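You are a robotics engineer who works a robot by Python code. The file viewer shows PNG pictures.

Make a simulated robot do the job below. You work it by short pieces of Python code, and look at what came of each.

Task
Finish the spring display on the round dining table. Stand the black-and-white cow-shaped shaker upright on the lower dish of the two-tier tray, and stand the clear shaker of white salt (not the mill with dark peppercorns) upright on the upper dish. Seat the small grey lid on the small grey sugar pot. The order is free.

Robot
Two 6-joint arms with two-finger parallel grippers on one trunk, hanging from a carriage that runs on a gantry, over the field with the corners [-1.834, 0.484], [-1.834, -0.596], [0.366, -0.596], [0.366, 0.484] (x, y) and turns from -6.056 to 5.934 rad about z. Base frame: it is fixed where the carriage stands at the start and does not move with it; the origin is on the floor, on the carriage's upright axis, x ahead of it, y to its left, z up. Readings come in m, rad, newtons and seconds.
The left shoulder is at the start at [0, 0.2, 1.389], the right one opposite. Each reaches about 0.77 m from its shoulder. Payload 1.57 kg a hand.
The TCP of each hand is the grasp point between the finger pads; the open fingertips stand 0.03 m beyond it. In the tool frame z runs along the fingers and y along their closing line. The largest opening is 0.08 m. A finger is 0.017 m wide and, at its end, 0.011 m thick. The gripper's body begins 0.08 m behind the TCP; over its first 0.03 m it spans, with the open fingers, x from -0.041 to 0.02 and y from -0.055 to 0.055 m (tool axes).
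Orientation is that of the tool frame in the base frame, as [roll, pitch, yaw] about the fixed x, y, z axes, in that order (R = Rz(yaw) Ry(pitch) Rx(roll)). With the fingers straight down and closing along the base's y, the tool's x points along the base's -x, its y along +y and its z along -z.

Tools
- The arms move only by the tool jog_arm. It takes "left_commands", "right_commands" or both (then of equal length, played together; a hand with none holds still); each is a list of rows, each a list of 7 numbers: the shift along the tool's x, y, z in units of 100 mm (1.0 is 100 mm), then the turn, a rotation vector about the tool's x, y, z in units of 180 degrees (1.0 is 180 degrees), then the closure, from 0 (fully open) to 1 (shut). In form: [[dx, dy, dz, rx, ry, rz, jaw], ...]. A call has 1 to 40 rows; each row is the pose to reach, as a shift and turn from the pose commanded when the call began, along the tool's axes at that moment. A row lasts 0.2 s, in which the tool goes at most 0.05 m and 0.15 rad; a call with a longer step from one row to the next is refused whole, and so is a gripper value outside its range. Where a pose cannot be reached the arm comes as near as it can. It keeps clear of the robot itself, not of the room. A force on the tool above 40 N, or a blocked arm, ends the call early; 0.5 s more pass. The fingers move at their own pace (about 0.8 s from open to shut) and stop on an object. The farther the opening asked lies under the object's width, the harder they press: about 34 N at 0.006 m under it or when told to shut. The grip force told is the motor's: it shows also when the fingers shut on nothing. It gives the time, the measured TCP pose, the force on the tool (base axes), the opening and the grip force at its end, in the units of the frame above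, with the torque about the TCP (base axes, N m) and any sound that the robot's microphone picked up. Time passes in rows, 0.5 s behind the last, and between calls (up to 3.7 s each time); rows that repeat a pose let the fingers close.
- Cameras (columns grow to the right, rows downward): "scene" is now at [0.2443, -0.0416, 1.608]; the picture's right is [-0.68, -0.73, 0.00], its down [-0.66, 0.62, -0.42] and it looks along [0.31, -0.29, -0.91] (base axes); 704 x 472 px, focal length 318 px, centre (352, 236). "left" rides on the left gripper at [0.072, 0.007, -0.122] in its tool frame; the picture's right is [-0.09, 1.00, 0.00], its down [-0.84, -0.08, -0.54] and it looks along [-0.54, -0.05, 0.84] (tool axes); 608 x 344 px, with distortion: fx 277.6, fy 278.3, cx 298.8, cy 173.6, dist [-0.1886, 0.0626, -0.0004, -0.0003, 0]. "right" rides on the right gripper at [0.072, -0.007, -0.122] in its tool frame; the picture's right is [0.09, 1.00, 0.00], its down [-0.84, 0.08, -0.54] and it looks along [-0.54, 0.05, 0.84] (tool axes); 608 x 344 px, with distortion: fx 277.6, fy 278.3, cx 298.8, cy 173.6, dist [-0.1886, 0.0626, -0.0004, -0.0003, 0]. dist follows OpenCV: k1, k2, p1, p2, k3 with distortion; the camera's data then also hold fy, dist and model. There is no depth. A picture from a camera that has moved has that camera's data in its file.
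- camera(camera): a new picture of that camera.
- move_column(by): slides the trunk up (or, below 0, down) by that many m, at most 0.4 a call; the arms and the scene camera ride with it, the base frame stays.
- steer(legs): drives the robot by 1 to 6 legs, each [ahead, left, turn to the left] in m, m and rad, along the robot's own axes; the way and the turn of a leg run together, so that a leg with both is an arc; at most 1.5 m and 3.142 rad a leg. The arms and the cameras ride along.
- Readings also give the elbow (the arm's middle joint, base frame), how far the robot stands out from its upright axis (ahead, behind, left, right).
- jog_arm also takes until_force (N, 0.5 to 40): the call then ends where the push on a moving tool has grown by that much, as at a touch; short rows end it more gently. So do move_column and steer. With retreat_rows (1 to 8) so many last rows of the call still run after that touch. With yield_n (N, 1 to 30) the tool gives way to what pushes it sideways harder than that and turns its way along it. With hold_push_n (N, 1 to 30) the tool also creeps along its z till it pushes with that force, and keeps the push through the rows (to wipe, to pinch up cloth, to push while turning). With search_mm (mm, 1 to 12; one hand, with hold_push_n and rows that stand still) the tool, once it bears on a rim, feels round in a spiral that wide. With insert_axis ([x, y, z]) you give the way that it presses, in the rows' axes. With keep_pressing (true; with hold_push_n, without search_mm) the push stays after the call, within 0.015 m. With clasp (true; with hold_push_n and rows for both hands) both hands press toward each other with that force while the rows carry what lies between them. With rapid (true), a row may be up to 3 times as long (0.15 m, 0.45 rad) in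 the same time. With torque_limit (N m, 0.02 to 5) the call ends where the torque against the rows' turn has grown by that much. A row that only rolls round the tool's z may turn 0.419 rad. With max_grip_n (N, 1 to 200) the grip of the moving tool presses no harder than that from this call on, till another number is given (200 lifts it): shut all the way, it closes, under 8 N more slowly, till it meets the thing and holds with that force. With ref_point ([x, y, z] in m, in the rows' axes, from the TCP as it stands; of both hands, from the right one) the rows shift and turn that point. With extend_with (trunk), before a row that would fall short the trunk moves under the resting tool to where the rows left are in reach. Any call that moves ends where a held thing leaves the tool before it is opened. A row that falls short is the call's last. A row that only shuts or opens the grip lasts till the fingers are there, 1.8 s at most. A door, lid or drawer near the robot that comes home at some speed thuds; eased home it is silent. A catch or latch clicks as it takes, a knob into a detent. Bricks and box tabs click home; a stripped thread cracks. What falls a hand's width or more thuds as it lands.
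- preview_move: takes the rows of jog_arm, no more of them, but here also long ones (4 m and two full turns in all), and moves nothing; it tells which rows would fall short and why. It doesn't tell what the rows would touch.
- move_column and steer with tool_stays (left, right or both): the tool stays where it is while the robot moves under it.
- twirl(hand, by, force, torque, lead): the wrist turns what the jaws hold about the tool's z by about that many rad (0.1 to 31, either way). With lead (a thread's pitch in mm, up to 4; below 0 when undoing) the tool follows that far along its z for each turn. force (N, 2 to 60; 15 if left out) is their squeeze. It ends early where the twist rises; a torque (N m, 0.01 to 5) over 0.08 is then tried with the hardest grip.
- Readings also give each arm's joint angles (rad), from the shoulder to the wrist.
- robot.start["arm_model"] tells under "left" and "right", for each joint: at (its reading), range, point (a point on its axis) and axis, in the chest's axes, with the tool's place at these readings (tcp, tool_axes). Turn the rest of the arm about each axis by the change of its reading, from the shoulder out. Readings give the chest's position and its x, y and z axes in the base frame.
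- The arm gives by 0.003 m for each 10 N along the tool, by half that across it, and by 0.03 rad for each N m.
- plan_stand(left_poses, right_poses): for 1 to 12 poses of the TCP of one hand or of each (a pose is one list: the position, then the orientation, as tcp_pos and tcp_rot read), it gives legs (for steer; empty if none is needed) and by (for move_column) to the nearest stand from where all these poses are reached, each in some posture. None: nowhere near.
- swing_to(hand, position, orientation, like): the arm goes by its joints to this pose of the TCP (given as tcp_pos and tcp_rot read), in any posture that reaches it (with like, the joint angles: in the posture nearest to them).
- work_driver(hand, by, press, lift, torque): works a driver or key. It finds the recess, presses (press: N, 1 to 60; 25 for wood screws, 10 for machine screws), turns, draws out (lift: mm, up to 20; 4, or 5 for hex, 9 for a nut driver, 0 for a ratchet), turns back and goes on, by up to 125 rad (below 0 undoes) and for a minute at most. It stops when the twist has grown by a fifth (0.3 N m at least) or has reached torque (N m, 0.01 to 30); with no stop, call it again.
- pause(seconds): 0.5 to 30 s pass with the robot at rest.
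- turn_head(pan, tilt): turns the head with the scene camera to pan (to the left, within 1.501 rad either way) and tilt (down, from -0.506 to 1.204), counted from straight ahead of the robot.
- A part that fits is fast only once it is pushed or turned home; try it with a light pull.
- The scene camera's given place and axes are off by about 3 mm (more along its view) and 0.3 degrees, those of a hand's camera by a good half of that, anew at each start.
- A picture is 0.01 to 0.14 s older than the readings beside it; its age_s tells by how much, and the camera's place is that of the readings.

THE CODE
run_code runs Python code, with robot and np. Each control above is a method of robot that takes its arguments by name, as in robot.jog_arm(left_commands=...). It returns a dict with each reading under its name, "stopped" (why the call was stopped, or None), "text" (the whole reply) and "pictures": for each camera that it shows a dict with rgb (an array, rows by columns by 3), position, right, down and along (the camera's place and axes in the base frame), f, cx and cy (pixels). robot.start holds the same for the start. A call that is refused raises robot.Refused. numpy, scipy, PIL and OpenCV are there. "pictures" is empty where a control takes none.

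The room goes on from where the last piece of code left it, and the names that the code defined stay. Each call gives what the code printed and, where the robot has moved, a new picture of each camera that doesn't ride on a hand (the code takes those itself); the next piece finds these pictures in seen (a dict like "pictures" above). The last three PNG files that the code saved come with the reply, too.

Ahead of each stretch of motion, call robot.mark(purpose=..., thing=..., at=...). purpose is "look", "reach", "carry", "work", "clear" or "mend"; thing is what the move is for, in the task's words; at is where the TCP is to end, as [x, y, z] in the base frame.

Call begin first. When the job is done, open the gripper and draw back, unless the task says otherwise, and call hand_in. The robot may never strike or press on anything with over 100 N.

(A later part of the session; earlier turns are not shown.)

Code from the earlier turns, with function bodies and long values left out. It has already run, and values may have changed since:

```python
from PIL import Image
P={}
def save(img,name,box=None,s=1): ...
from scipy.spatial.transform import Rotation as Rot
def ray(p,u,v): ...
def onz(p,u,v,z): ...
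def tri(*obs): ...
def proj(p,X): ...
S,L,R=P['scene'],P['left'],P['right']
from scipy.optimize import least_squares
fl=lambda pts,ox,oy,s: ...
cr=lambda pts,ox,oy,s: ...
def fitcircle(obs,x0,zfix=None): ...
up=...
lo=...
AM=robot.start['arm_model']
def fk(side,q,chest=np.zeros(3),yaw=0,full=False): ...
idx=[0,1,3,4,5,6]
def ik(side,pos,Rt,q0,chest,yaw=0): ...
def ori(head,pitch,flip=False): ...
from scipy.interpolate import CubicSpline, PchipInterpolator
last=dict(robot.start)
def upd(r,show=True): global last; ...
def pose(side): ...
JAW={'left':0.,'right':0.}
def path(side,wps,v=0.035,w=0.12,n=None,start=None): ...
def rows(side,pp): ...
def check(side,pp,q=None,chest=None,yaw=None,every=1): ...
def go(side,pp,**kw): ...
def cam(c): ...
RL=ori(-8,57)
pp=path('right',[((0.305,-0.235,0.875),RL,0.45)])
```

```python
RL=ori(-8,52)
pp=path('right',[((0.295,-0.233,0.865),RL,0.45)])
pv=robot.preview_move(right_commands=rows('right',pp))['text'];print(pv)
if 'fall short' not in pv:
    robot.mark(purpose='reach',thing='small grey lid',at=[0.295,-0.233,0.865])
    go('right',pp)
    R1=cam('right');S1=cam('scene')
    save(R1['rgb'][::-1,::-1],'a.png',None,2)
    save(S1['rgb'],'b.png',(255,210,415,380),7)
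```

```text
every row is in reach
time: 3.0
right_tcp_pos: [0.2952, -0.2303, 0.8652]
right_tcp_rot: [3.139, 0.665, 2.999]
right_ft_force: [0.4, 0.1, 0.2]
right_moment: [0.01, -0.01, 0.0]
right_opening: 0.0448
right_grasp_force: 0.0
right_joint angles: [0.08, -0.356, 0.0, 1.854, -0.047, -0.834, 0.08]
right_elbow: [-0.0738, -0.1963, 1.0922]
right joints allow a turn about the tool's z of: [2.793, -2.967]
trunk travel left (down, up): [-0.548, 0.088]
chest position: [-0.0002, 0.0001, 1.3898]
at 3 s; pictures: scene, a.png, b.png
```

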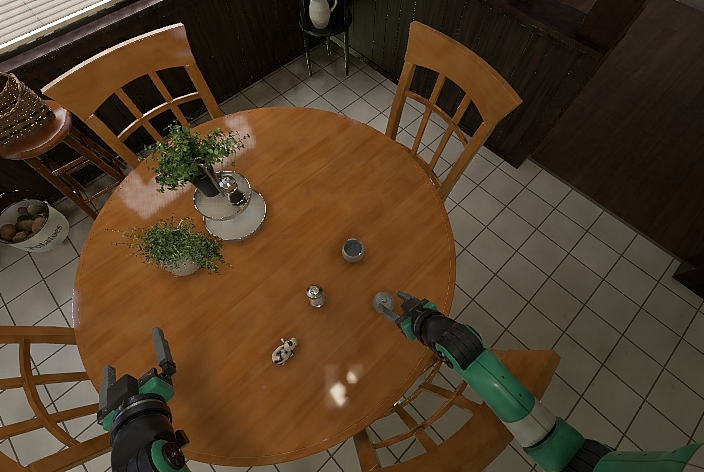

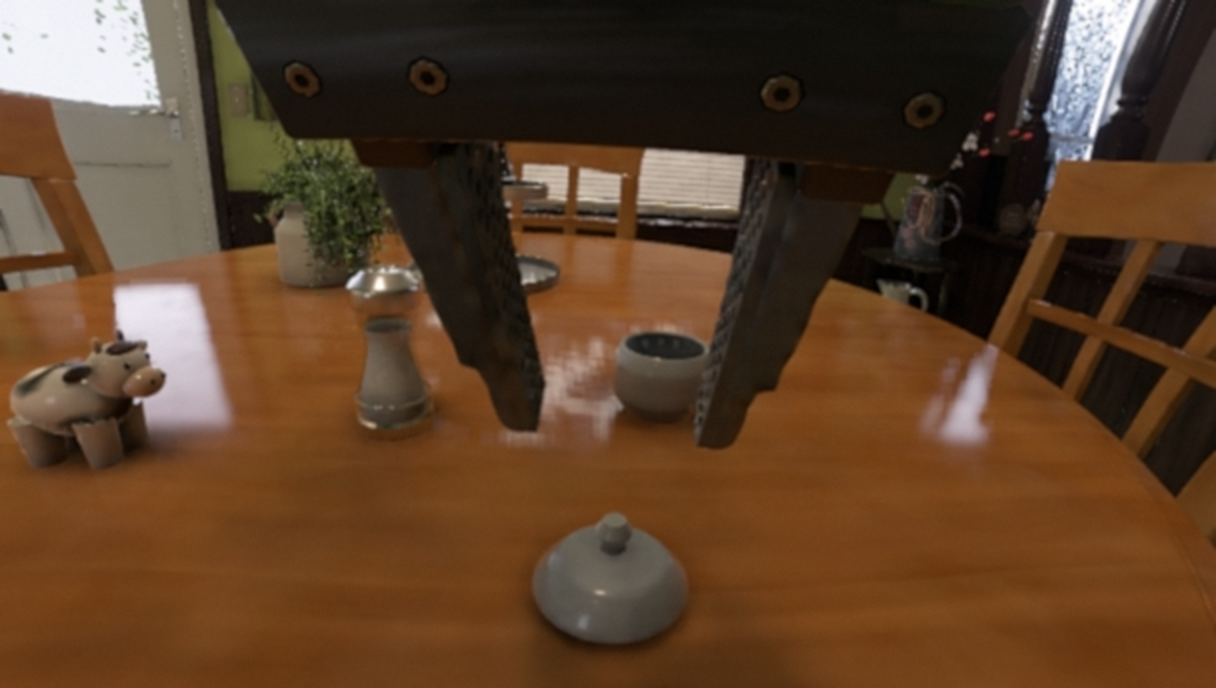

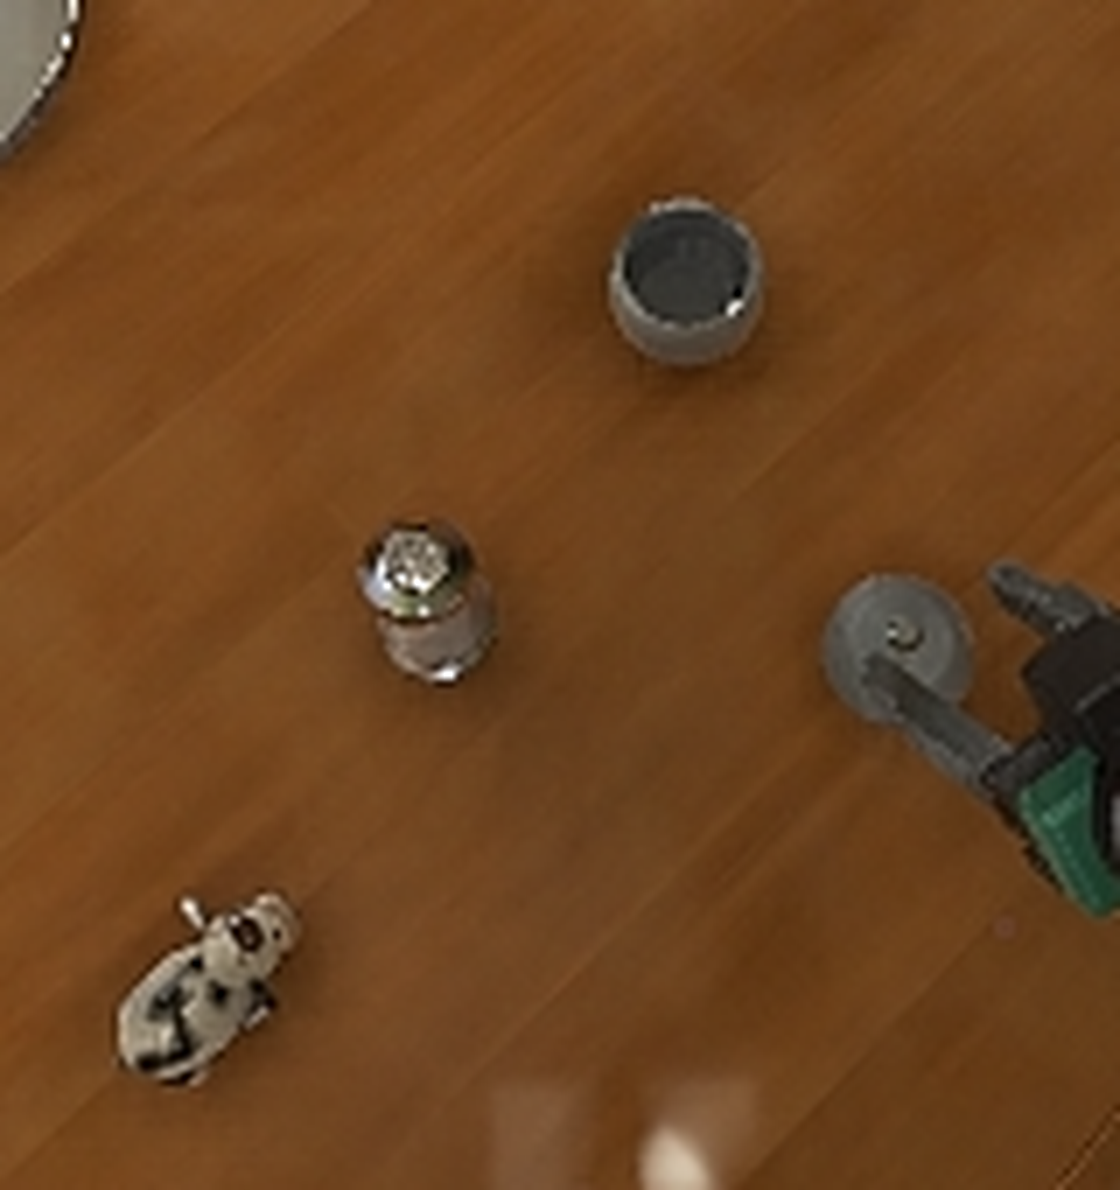

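```python
def camavg(c,n=4):
    ps=[cam(c) for _ in range(n)];p=dict(ps[-1]);p['rgb']=np.mean([x['rgb'] for x in ps],0).round().astype(np.uint8);return p
def gam(im,g=.7): return (255*(im/255.)**g).astype(np.uint8)
R1=camavg('right');S1=camavg('scene')
F=gam(R1['rgb'][::-1,::-1])
save(F,'a.png',(250,240,360,335),10)
save(F,'b.png',(160,120,370,230),6)
save(F,'c.png',(0,150,110,250),10)
```

```text
at 3 s; pictures: a.png, b.png, c.png
```

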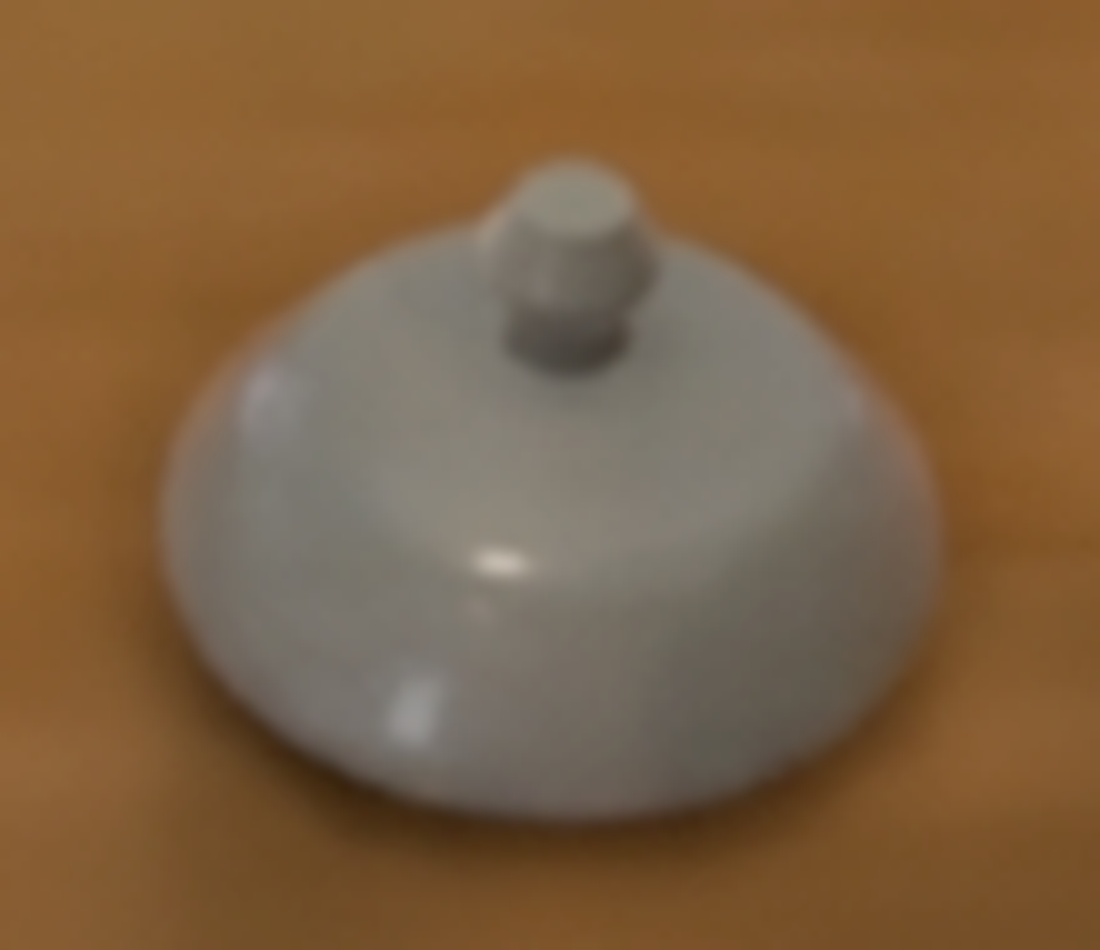

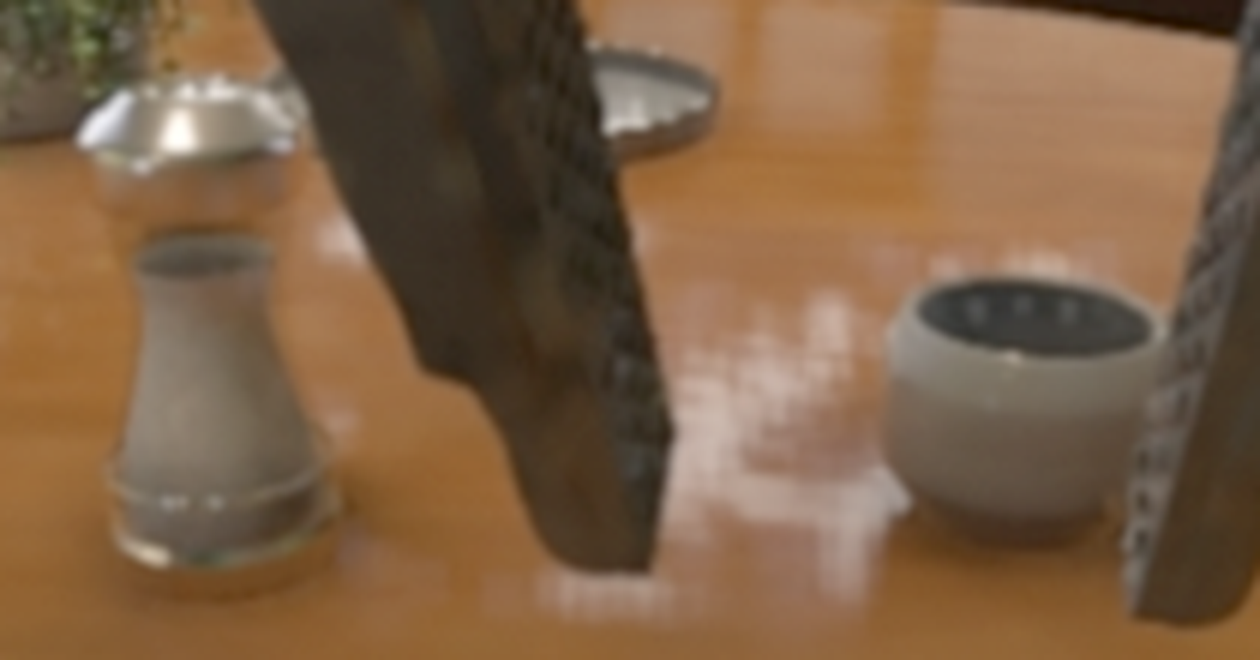

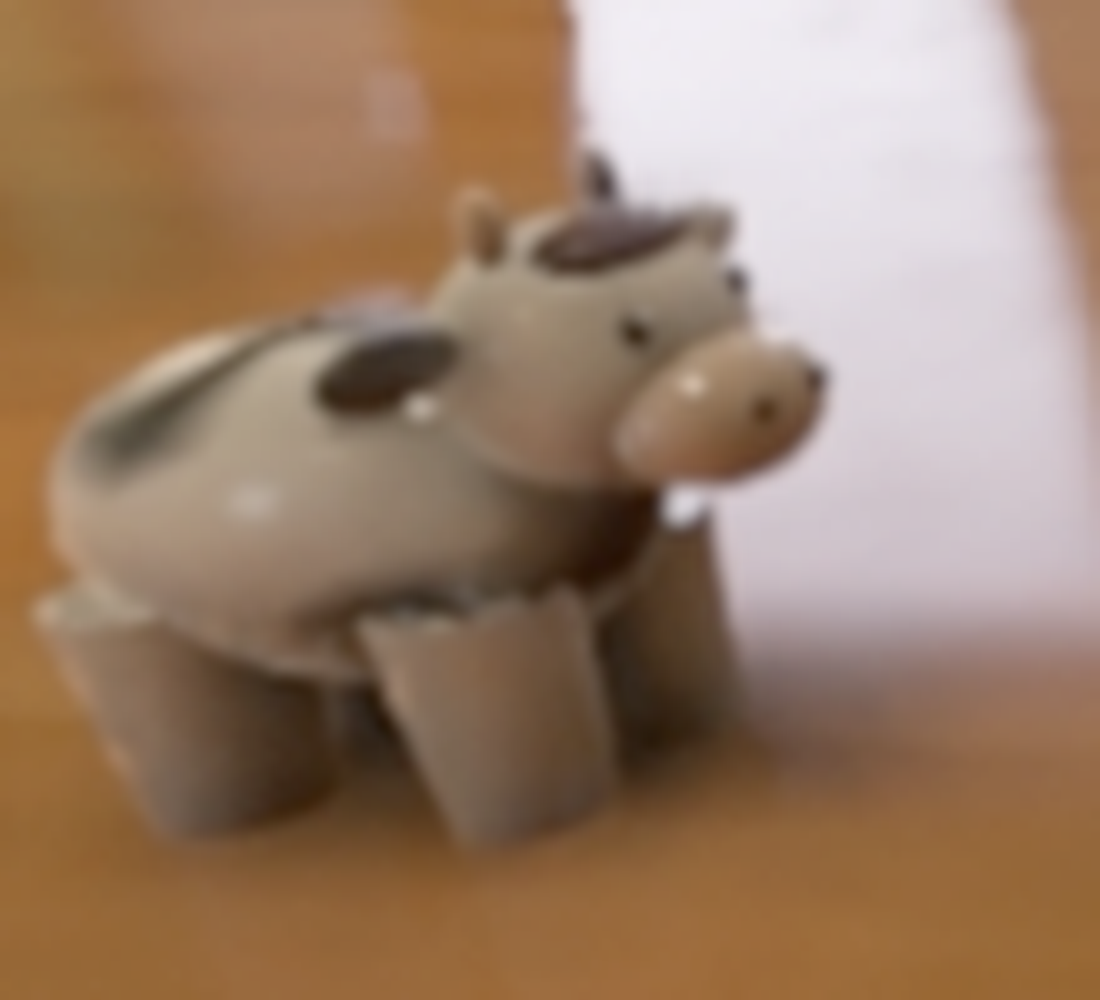

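```python
G=gam(S1['rgb'])
save(G,'a.png',(333,230,373,270),24)
im=Image.new('RGB',(1600,800))
im.paste(Image.fromarray(gam(S['rgb'])).crop((363,283,403,323)).resize((800,800),Image.LANCZOS),(0,0))
im.paste(Image.fromarray(G).crop((296,276,336,316)).resize((800,800),Image.LANCZOS),(800,0));im.save('b.png')
save(G,'c.png',(264,331,304,371),24)
```

```text
at 3 s; pictures: a.png, b.png, c.png
```

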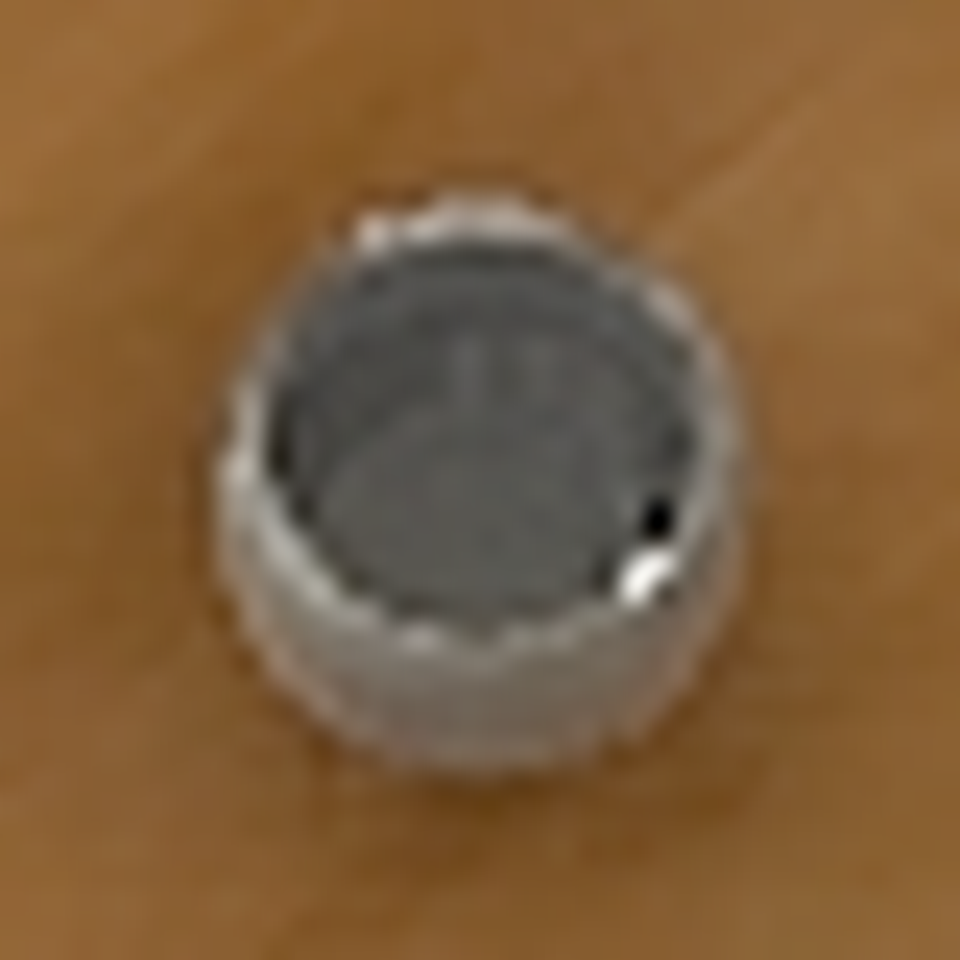

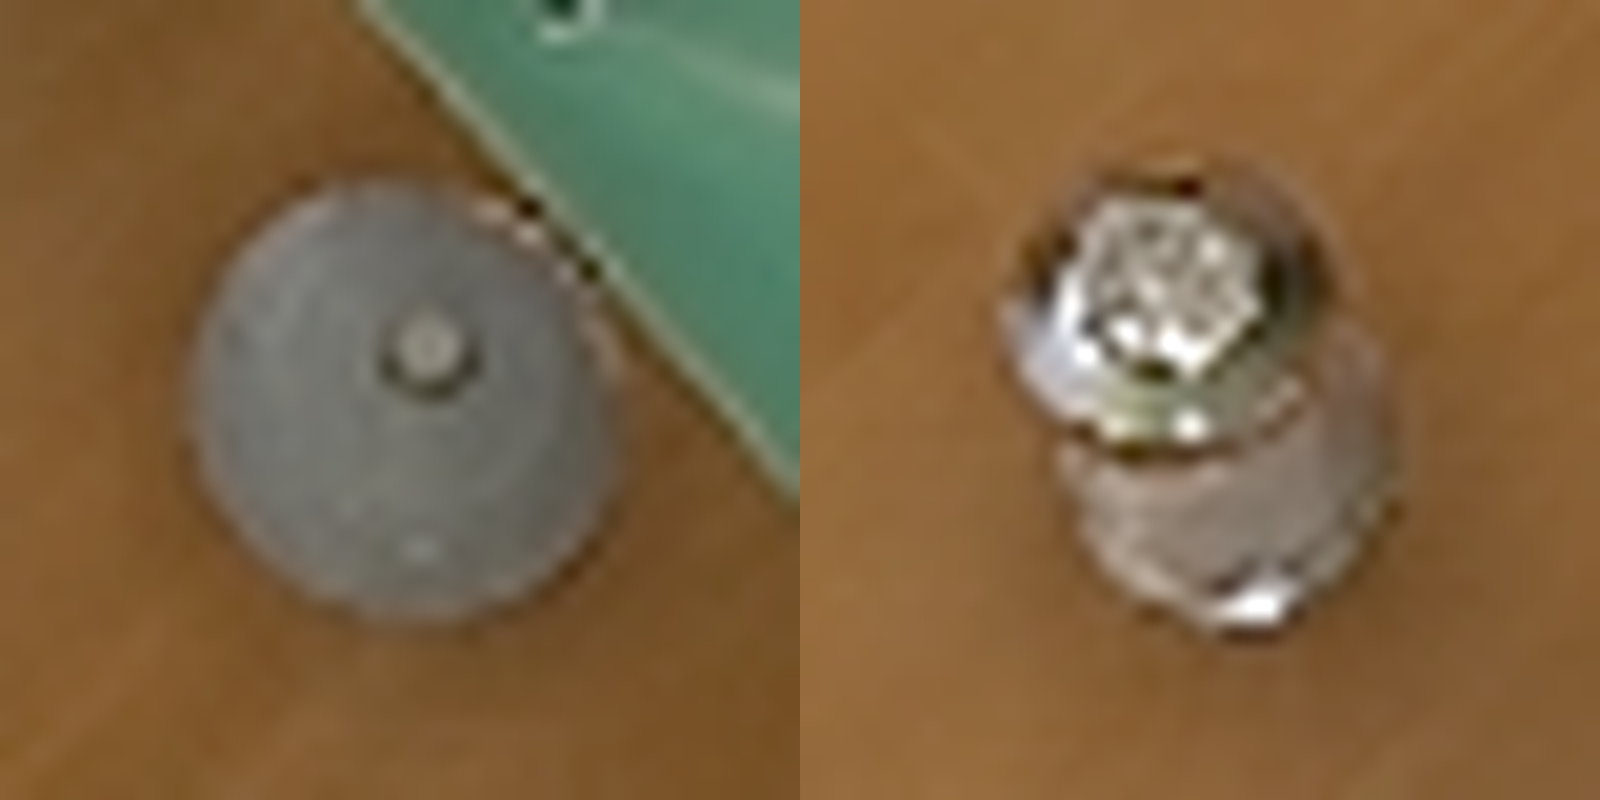

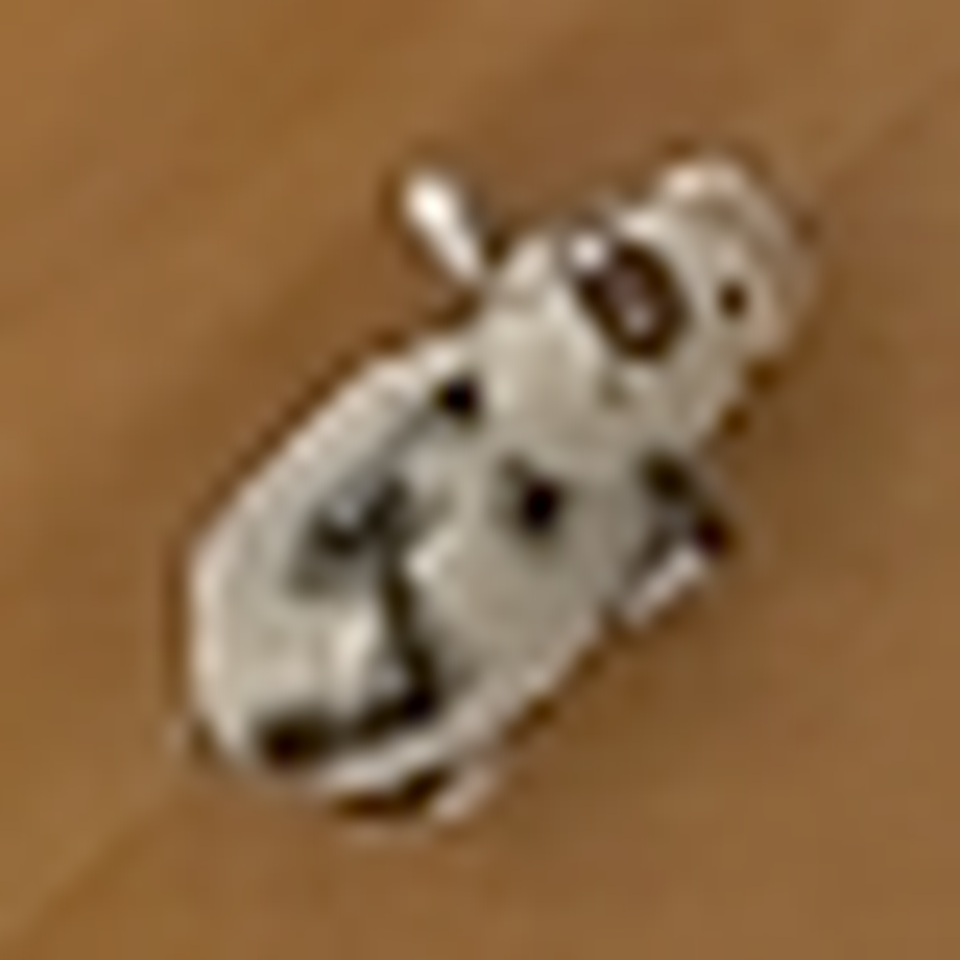

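```python
f1=lambda x,y:fl([(x,y)],250,240,10)[0]; f2=lambda x,y:fl([(x,y)],160,120,6)[0]; f3=lambda x,y:fl([(x,y)],0,150,10)[0]
s1=lambda x,y:cr([(x,y)],363,283,20)[0]; s2=lambda x,y:cr([(x-800,y)],296,276,20)[0]; s3=lambda x,y:cr([(x,y)],264,331,24)[0]; s4=lambda x,y:cr([(x,y)],333,230,24)[0]
def onaxis(p,u,v,xy):
    o,d=ray(p,u,v);t=(np.array(xy)-o[:2])@d[:2]/(d[:2]@d[:2]);return o+t*d
kt=tri((R1,*f1(575,198)),(S,*s1(430,346)));print('knob top',kt)
print('knob sides',onaxis(R1,*f1(482,255),kt[0][:2]),onaxis(R1,*f1(658,265),kt[0][:2]),'stem base',onaxis(R1,*f1(566,335),kt[0][:2]))
lidobs=[(R1,[f1(*q) for q in [(160,520),(180,610),(260,725),(400,800),(560,822),(720,800),(850,725),(925,620),(945,540)]]),(S,[s1(*q) for q in [(188,400),(235,540),(400,628),(550,570),(622,440),(580,270),(400,178),(250,240)]])]
print('lid rim',fitcircle(lidobs,[.33,-.238,.76,.028]))
potobs=[(R1,[f2(*q) for q in [(915,305),(950,283),(1030,278),(1110,292),(1157,328),(1110,353),(1030,355),(950,338)]]),(S1,[s4(*q) for q in [(265,440),(315,300),(480,240),(630,295),(700,440),(560,622),(480,632),(340,590)]])]
print('pot rim',fitcircle(potobs,[.49,-.27,.8,.025]))
st=tri((R1,*f2(187,92)),(S1,*s2(1165,280)));print('salt top',st)
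print('salt cap widest',tri((R1,*f2(190,133)),(S1,*s2(1172,300))))
print('salt base',tri((R1,*f2(232,535)),(S1,*s2(1238,470))))
for a,b in [((78,135),(302,128)),((100,200),(285,190)),((135,262),(272,255)),((106,470),(330,450)),((115,545),(345,520))]:
    A=onaxis(R1,*f2(*a),st[0][:2]);B=onaxis(R1,*f2(*b),st[0][:2]);print('  ',(A+B)/2,np.linalg.norm(A-B))
for n,a,b in [('tuft',(610,235),(628,298)),('eye',(635,330),(733,298)),('near ear',(345,390),(710,535)),('far ear',(592,155),(420,185)),('horn',(478,205),(612,390)),('muzzle',(722,405),(735,255)),('head',(590,345),(615,340)),('body',(350,500),(420,565)),('front leg top',(430,620),(670,585)),('rear leg top',(60,612),(462,795))]:
    print(n,tri((R1,*f3(*a)),(S1,*s3(*b))))
print('body outline',[onz(S1,*s3(*q),.795).round(3) for q in [(235,765),(290,430),(560,670)]])
# fingertip in tool frame
p0,R0=pose('right')
for q,y in [((650,572),1),((672,430),1),((1135,612),-1)]:
    o,d=ray(R1,*f2(*q));o=R0.T@(o-p0);d=R0.T@d
    print(o,'at z=.03',o+d*(0.03-o[2])/d[2],'at y',o+d*(y*0.0224-o[1])/d[1])
```

```text
knob top (array([ 0.3314, -0.2388,  0.789 ]), [0.0004, 0.0004])
knob sides [ 0.3318 -0.2318  0.7832] [ 0.3305 -0.2449  0.7833] stem base [ 0.3314 -0.2384  0.7758]
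lid rim (array([ 0.3317, -0.2382,  0.7571,  0.0308]), np.float64(0.46))
pot rim (array([ 0.4903, -0.2788,  0.8016,  0.0252]), np.float64(0.43))
salt top (array([ 0.459 , -0.1167,  0.8514]), [0.0011, 0.0011])
salt cap widest (array([ 0.4587, -0.1167,  0.8437]), [0.001, 0.001])
salt base (array([ 0.4583, -0.117 ,  0.7617]), [0.0, 0.0])
   [ 0.4575 -0.1164  0.8441] 0.040123749405968676
   [ 0.4577 -0.1158  0.832 ] 0.03358640774066679
   [ 0.4584 -0.1166  0.8194] 0.02523591208908098
   [ 0.4573 -0.1164  0.7786] 0.04308616978207176
   [ 0.4575 -0.1173  0.7627] 0.04513224506859574
tuft (array([0.4071, 0.0051, 0.8226]), [0.0017, 0.0017])
eye (array([ 0.401 , -0.0016,  0.8153]), [0.0024, 0.0024])
near ear (array([0.3854, 0.0138, 0.8151]), [0.0022, 0.0022])
far ear (array([0.4255, 0.0162, 0.826 ]), [0.006, 0.006])
horn (array([0.4003, 0.0113, 0.8281]), [0.0018, 0.0018])
muzzle (array([ 0.4063, -0.0039,  0.805 ]), [0.0022, 0.0022])
head (array([0.4069, 0.0096, 0.8109]), [0.0022, 0.0022])
body (array([0.4065, 0.0387, 0.7931]), [0.0029, 0.0029])
front leg top (array([0.3905, 0.0206, 0.7873]), [0.0008, 0.0008])
rear leg top (array([0.3876, 0.0487, 0.7901]), [0.0023, 0.0023])
body outline [array([0.406, 0.061, 0.795]), array([0.427, 0.038, 0.795]), array([0.391, 0.033, 0.795])]
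[ 0.0713 -0.0097 -0.123 ] at z=.03 [0.0073 0.021  0.03  ] at y [0.0045 0.0224 0.0367]
[ 0.0713 -0.0097 -0.123 ] at z=.03 [-0.0088  0.0214  0.03  ] at y [-0.0114  0.0224  0.0349]
[ 0.0713 -0.0097 -0.123 ] at z=.03 [ 0.0072 -0.0272  0.03  ] at y [ 0.0249 -0.0224 -0.0123]
at 3 s; pictures: none, as the robot has not moved
```

```python
def cam(c):
    r=robot.camera(camera=c);last.update({k:v for k,v in r.items() if k not in('pictures','text')});cam.text=r['text'];return r['pictures'][c]
_=cam('right');print(cam.text);print(_['position'],R1['position'])
```

```text
taken
[ 0.1631 -0.2215  0.918 ] [ 0.1631 -0.2215  0.918 ]
at 3 s; pictures: none, as the robot has not moved
```

```python
def camR(p):
    U,_,Vt=np.linalg.svd(np.c_[p['right'],p['down'],p['along']]);return U@Vt
MOUNT={}
for s in('left','right'):
    p0=np.array(robot.start[s+'_tcp_pos']);R0=Rot.from_euler('xyz',robot.start[s+'_tcp_rot']).as_matrix()
    MOUNT[s]=(R0.T@(P[s]['position']-p0),R0.T@camR(P[s]));print(MOUNT[s])
def toolfrom(s,p):
    Rt=camR(p)@MOUNT[s][1].T;return p['position']-Rt@MOUNT[s][0],Rt
def settle(s,n=1):
    p=camavg(s,n);t,Rt=toolfrom(s,p)
    last[s+'_tcp_pos']=t;last[s+'_tcp_rot']=Rot.from_matrix(Rt).as_euler('xyz');print('rest pose',t,last[s+'_tcp_rot']);return p
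_=settle('right')
```

```text
(array([ 0.0732,  0.0038, -0.1216]), array([[-0.0931, -0.8366, -0.5398],
       [ 0.9957, -0.0792, -0.049 ],
       [-0.0018, -0.5421,  0.8403]]))
(array([ 0.0736, -0.0062, -0.1211]), array([[ 0.0924, -0.8365, -0.5401],
       [ 0.9957,  0.0787,  0.0486],
       [ 0.0019, -0.5423,  0.8402]]))
rest pose [ 0.2953 -0.2335  0.8679] [3.1352 0.6631 2.9986]
at 3 s; pictures: none, as the robot has not moved
```

```python
p,Rr=fk('right',last['right_joint angles'],np.array(last['chest position']));print(p,Rot.from_matrix(Rr).as_euler('xyz'))
r=robot.preview_move(right_commands=[[0,0,0,0,0,0,.45]]);print({k:v for k,v in r.items() if k!='pictures'})
im=Image.new('RGB',(1200,900))
im.paste(Image.fromarray(gam(R['rgb'][::-1,::-1])).crop((210,165,410,240)).resize((1200,450),Image.LANCZOS),(0,0))
im.paste(Image.fromarray(gam(R1['rgb'][::-1,::-1])).crop((210,165,410,240)).resize((1200,450),Image.LANCZOS),(0,450));im.save('a.png')
```

```text
[ 0.2947 -0.231   0.8668] [3.1384 0.6653 3.0001]
{'stopped': None, 'text': 'every row is in reach', 'every row is in reach': ''}
at 3 s; pictures: scene, a.png
```

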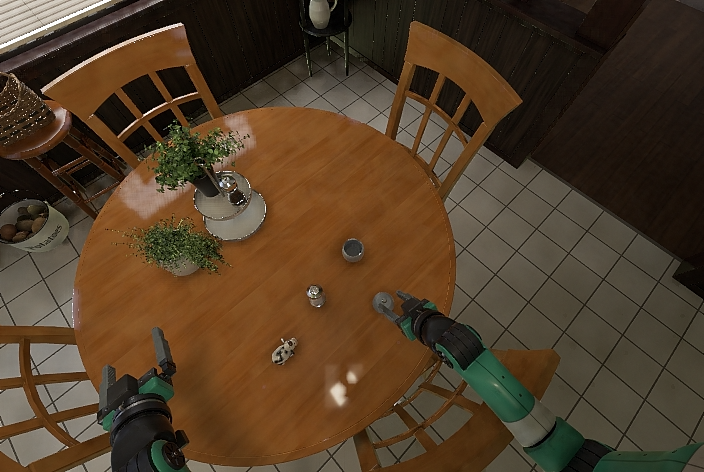

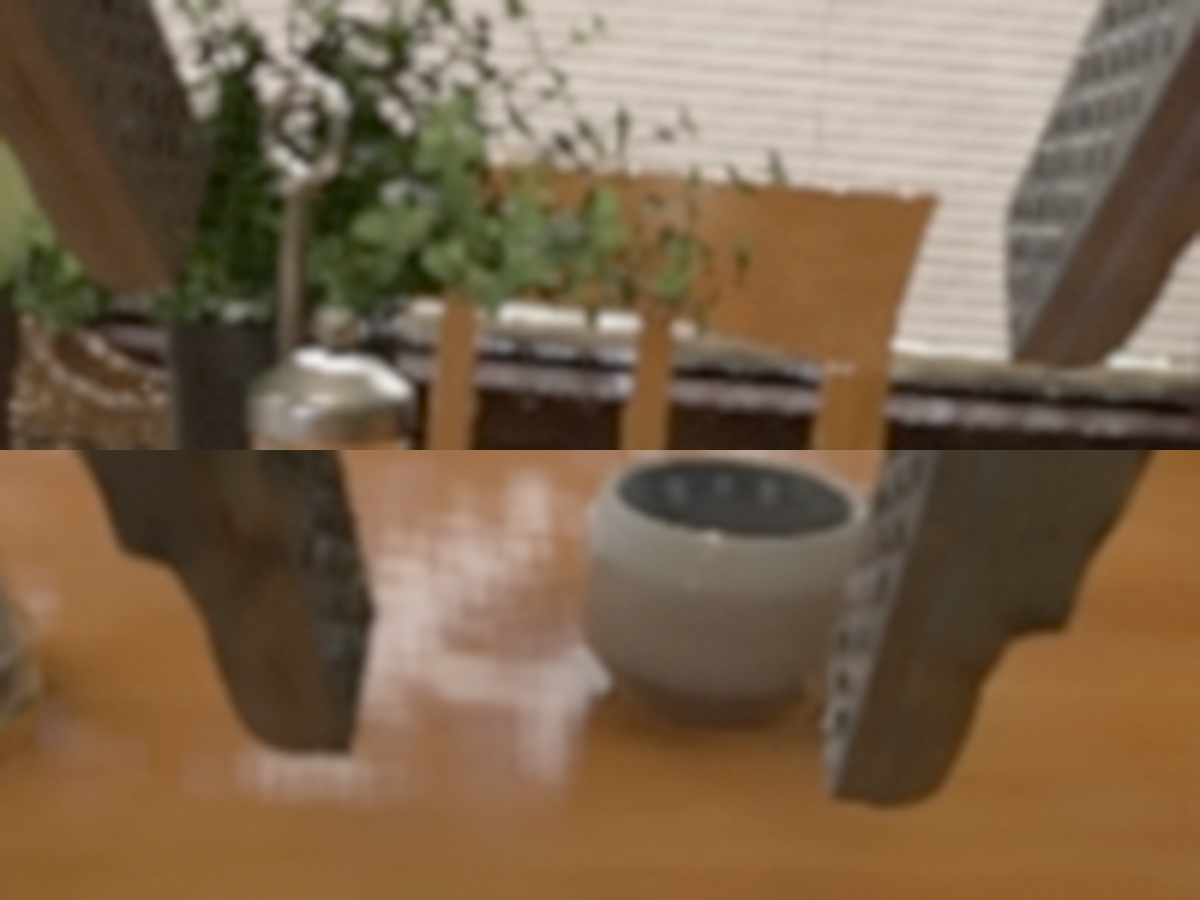

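```python
MOUNT['right']=(np.array([.072,-.007,-.122]),MOUNT['right'][1]);MOUNT['left']=(np.array([.072,.007,-.122]),MOUNT['left'][1])
_=settle('right')
RL=ori(-8,55)
knob=np.array([0.3314,-0.2384,0.783])
g=knob-RL@np.array([0.002,0,0.025]);print(g)
robot.mark(purpose='reach',thing='small grey lid',at=list(map(float,g)))
go('right',path('right',[(g+[-.002,0,.006],RL,0.62)],v=.02))
R2=settle('right',3)
save(gam(R2['rgb'][::-1,::-1]),'a.png',(230,160,390,310),7)
```

```text
rest pose [ 0.2947 -0.2326  0.8662] [3.1352 0.6631 2.9986]
[ 0.3188 -0.2366  0.8046]
time: 4.5
right_tcp_pos: [0.3149, -0.2373, 0.8083]
right_tcp_rot: [-3.136, 0.614, 3.006]
right_ft_force: [0.3, -0.3, 0.1]
right_moment: [0.04, 0.01, 0.02]
right_opening: 0.032
right_grasp_force: 0.1
right_joint angles: [0.094, -0.209, 0.0, 1.517, -0.047, -0.693, 0.072]
right_elbow: [-0.0328, -0.1993, 1.0881]
right joints allow a turn about the tool's z of: [2.793, -2.967]
trunk travel left (down, up): [-0.548, 0.088]
chest position: [-0.0002, 0.0001, 1.3898]
rest pose [ 0.3144 -0.2366  0.8067] [-3.1377  0.6134  3.0058]
at 4 s; pictures: scene, a.png
```

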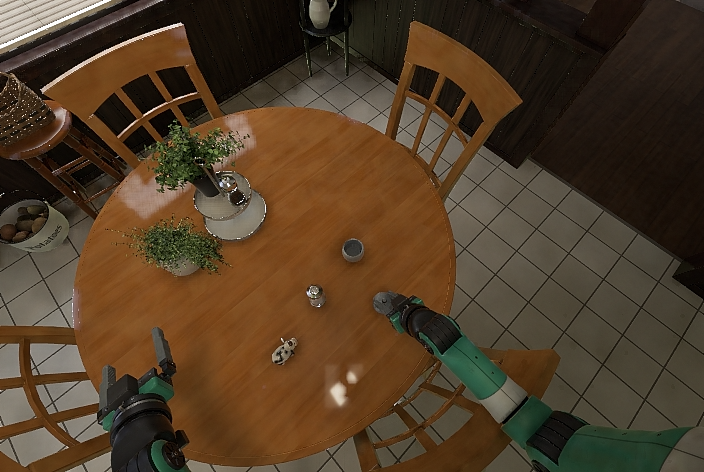

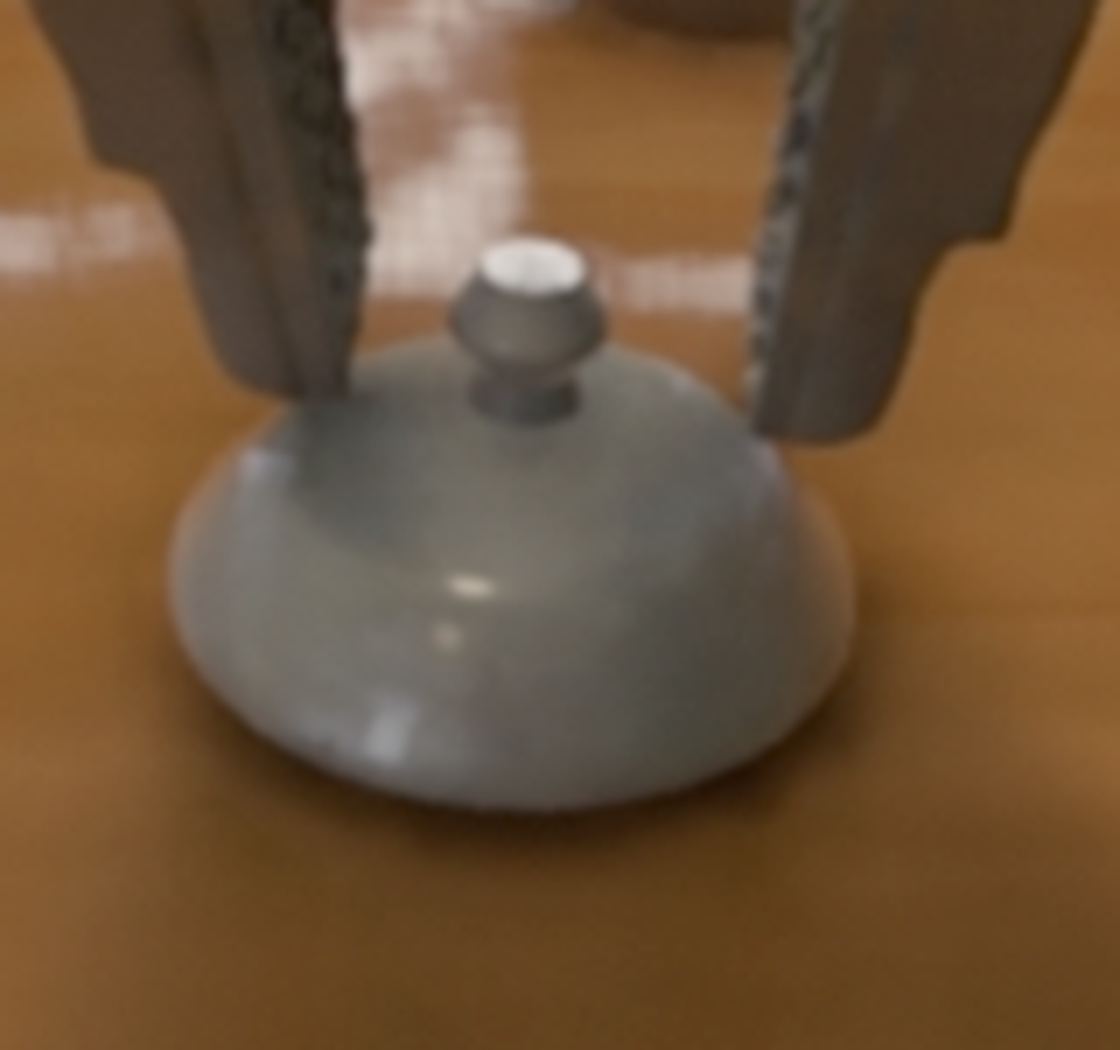

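```python
f4=lambda x,y:fl([(x,y)],230,160,7)[0]
def attool(s,p,t):
    q=dict(p);_,Rt=toolfrom(s,p);q['position']=np.array(t)+Rt@MOUNT[s][0];return q
c1=np.array([0.295,-0.233,0.865]);c2=c1+(g+[-.002,0,.006]-np.array([0.2947,-0.2326,0.8662]))
R1c=attool('right',R1,c1);R2c=attool('right',R2,c2)
rim2=[f4(*q) for q in [(168,575),(190,650),(270,738),(400,795),(520,812),(660,795),(780,740),(840,670),(857,600)]]
print(c2)
print(fitcircle([(R1c,lidobs[0][1]),(R2c,rim2)],[.33,-.238,.76,.03]))
print(fitcircle([(R1c,lidobs[0][1]),(R2c,rim2),lidobs[1]],[.33,-.238,.76,.03]))
print(tri((R1c,*f1(575,198)),(R2c,*f4(533,266))),tri((R1c,*f1(575,198)),(R2c,*f4(533,266)),(S,*s1(430,346))))
k=onaxis(R2c,*f4(529,320),[.3316,-.2384]);print(k,'in tool',toolfrom('right',R2)[1].T@(k-c2),'stem base',onaxis(R2c,*f4(525,397),[.3316,-.2384]))
```

```text
[ 0.3171 -0.237   0.8094]
(array([ 0.3062, -0.2358,  0.7803,  0.0257]), np.float64(0.61))
(array([ 0.3284, -0.2377,  0.7623,  0.0303]), np.float64(1.42))
(array([ 0.3138, -0.2367,  0.8014]), [0.0004, 0.0004]) (array([ 0.3309, -0.2384,  0.7907]), [0.0019, 0.0016, 0.0006])
[ 0.3317 -0.2377  0.7868] in tool [0.0012 0.0015 0.0269] stem base [ 0.3317 -0.2377  0.7792]
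at 4 s; pictures: none, as the robot has not moved
```

```python
print(fitcircle([(R1,lidobs[0][1]),(R2,rim2)],[.33,-.238,.76,.03]))
print(fitcircle([(R1,lidobs[0][1]),(R2,rim2),lidobs[1]],[.33,-.238,.76,.03]))
print(fitcircle([(R2,rim2),lidobs[1]],[.33,-.238,.76,.03]))
print(tri((R1,*f1(575,198)),(R2,*f4(533,266))),tri((R1,*f1(575,198)),(R2,*f4(533,266)),(S,*s1(430,346))))
t,Rt=toolfrom('right',R2)
k=onaxis(R2,*f4(529,320),[.3316,-.2384]);print(k,'in tool',Rt.T@(k-t),'stem base',onaxis(R2,*f4(525,397),[.3316,-.2384]))
```

```text
(array([ 0.3415, -0.2386,  0.7486,  0.0332]), np.float64(0.58))
(array([ 0.3329, -0.238 ,  0.7554,  0.0313]), np.float64(0.79))
(array([ 0.3315, -0.2376,  0.7562,  0.0312]), np.float64(0.59))
(array([ 0.3354, -0.2383,  0.7858]), [0.0005, 0.0005]) (array([ 0.3315, -0.2384,  0.7884]), [0.0003, 0.0011, 0.0009])
[ 0.3317 -0.2375  0.7825] in tool [-0.0002  0.0016  0.0297] stem base [ 0.3317 -0.2375  0.7747]
at 4 s; pictures: none, as the robot has not moved
```

```python
t,Rt=pose('right');gp=t+Rt@np.array([-.0017,.0015,.004])
robot.mark(purpose='reach',thing='small grey lid',at=list(map(float,gp)))
go('right',[(gp,Rt,0.62),(gp,Rt,1.0),(gp,Rt,1.0)],max_grip_n=18)
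R3=settle('right',3)
save(gam(R3['rgb'][::-1,::-1]),'a.png',(230,160,390,310),7)
```

```text
time: 6.3
right_tcp_pos: [0.3203, -0.2348, 0.8066]
right_tcp_rot: [-3.14, 0.611, 3.003]
right_ft_force: [-0.3, 0.0, -1.0]
right_mean force: [0.1, 0.04, 0.76]
right_moment: [0.0, 0.02, 0.02]
right_opening: 0.0001
right_grasp_force: 0.0
right_joint angles: [0.087, -0.192, 0.0, 1.497, -0.049, -0.696, 0.079]
right_elbow: [-0.0234, -0.1966, 1.0833]
right joints allow a turn about the tool's z of: [2.793, -2.967]
trunk travel left (down, up): [-0.548, 0.088]
chest position: [-0.0002, 0.0001, 1.3898]
rest pose [ 0.3202 -0.2358  0.8062] [3.1409 0.6104 3.0031]
at 6 s; pictures: scene, a.png
```

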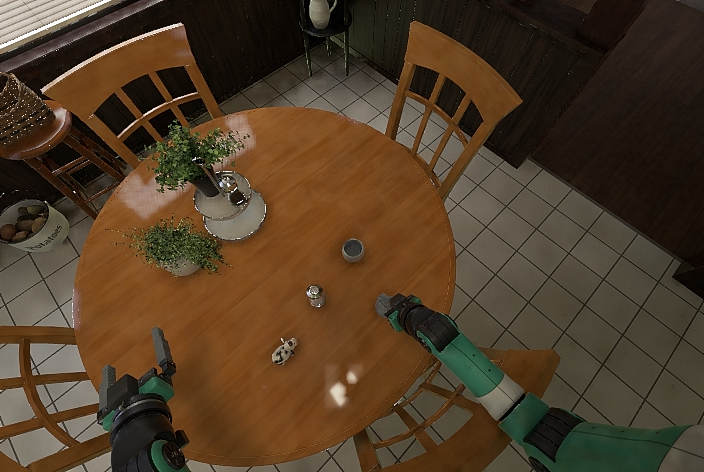

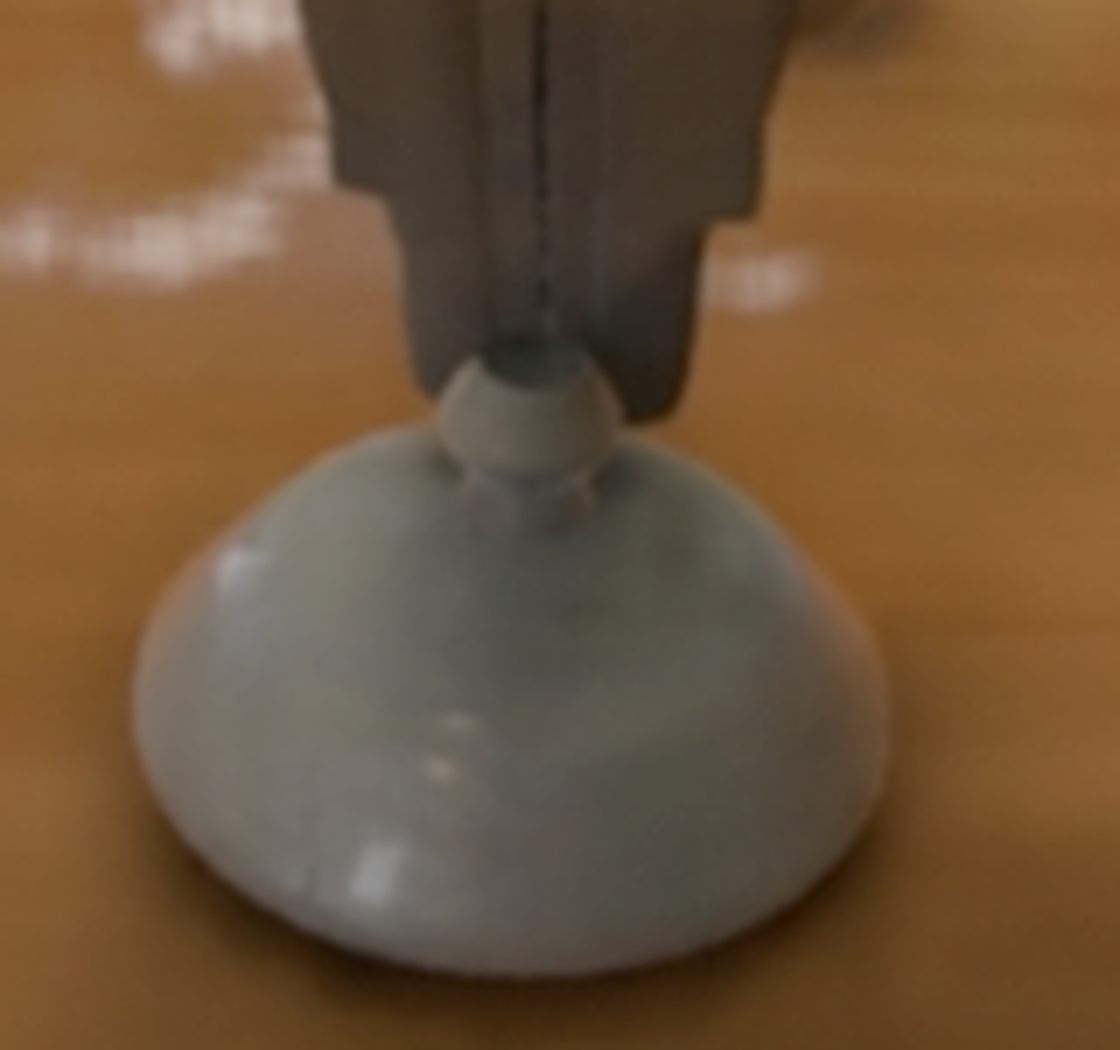

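```python
rim3=[f4(*q) for q in [(131,700),(160,790),(250,890),(380,955),(530,978),(680,957),(800,895),(868,810),(890,720)]]
def fitr(p,pts,r,x0):
    th=np.linspace(0,2*np.pi,1440)
    def res(q):
        return [ (np.linalg.norm(onz(p,*pt,q[2])[:2]-q[:2])-r)*1000 for pt in pts]
    s=least_squares(res,x0,x_scale=.01);return s.x,np.sqrt(np.mean(s.fun**2))
for r_ in(.030,.031):
  for p,rim,kk,tp in((R1,lidobs[0][1],f1(570,260),f1(575,198)),(R2,rim2,f4(529,320),f4(533,266)),(R3,rim3,f4(530,420),f4(535,358))):
    c,e=fitr(p,rim,r_,[.33,-.238,.757]);t,Rt=toolfrom('right',p);k=onaxis(p,*kk,c[:2])
    print(r_,c,round(e,2),'knob',k,'tool',Rt.T@(k-t),'top',onaxis(p,*tp,c[:2]))
S2=camavg('scene')
save(gam(S2['rgb']),'a.png',(363,283,413,333),20)
save(gam(R3['rgb'][::-1,::-1]),'b.png',None,2)
L1=camavg('left')
save(gam(L1['rgb'][::-1,::-1],.5),'c.png',(340,60,520,230),6)
```

```text
0.03 [ 0.3265 -0.2376  0.7623] 0.27 knob [ 0.3265 -0.2379  0.787 ] tool [ 0.0233 -0.0012  0.0822] top [ 0.3265 -0.238   0.7927]
0.03 [ 0.325  -0.237   0.7611] 0.15 knob [ 0.325  -0.2369  0.7862] tool [0.0031 0.0012 0.0228] top [ 0.325  -0.237   0.7913]
0.03 [ 0.3138 -0.2352  0.7618] 0.25 knob [ 0.3138 -0.2352  0.7869] tool [ 0.0163 -0.0003  0.0121] top [ 0.3138 -0.2353  0.7922]
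0.031 [ 0.3319 -0.2382  0.7571] 0.28 knob [ 0.3319 -0.2384  0.7827] tool [ 0.0217 -0.0011  0.089 ] top [ 0.3319 -0.2385  0.7885]
0.031 [ 0.3297 -0.2374  0.7577] 0.16 knob [ 0.3297 -0.2373  0.7836] tool [0.0008 0.0015 0.0276] top [ 0.3297 -0.2374  0.7888]
0.031 [ 0.3178 -0.2355  0.7584] 0.26 knob [ 0.3178 -0.2355  0.7843] tool [ 0.0145 -0.      0.0166] top [ 0.3178 -0.2356  0.7898]
at 6 s; pictures: a.png, b.png, c.png
```

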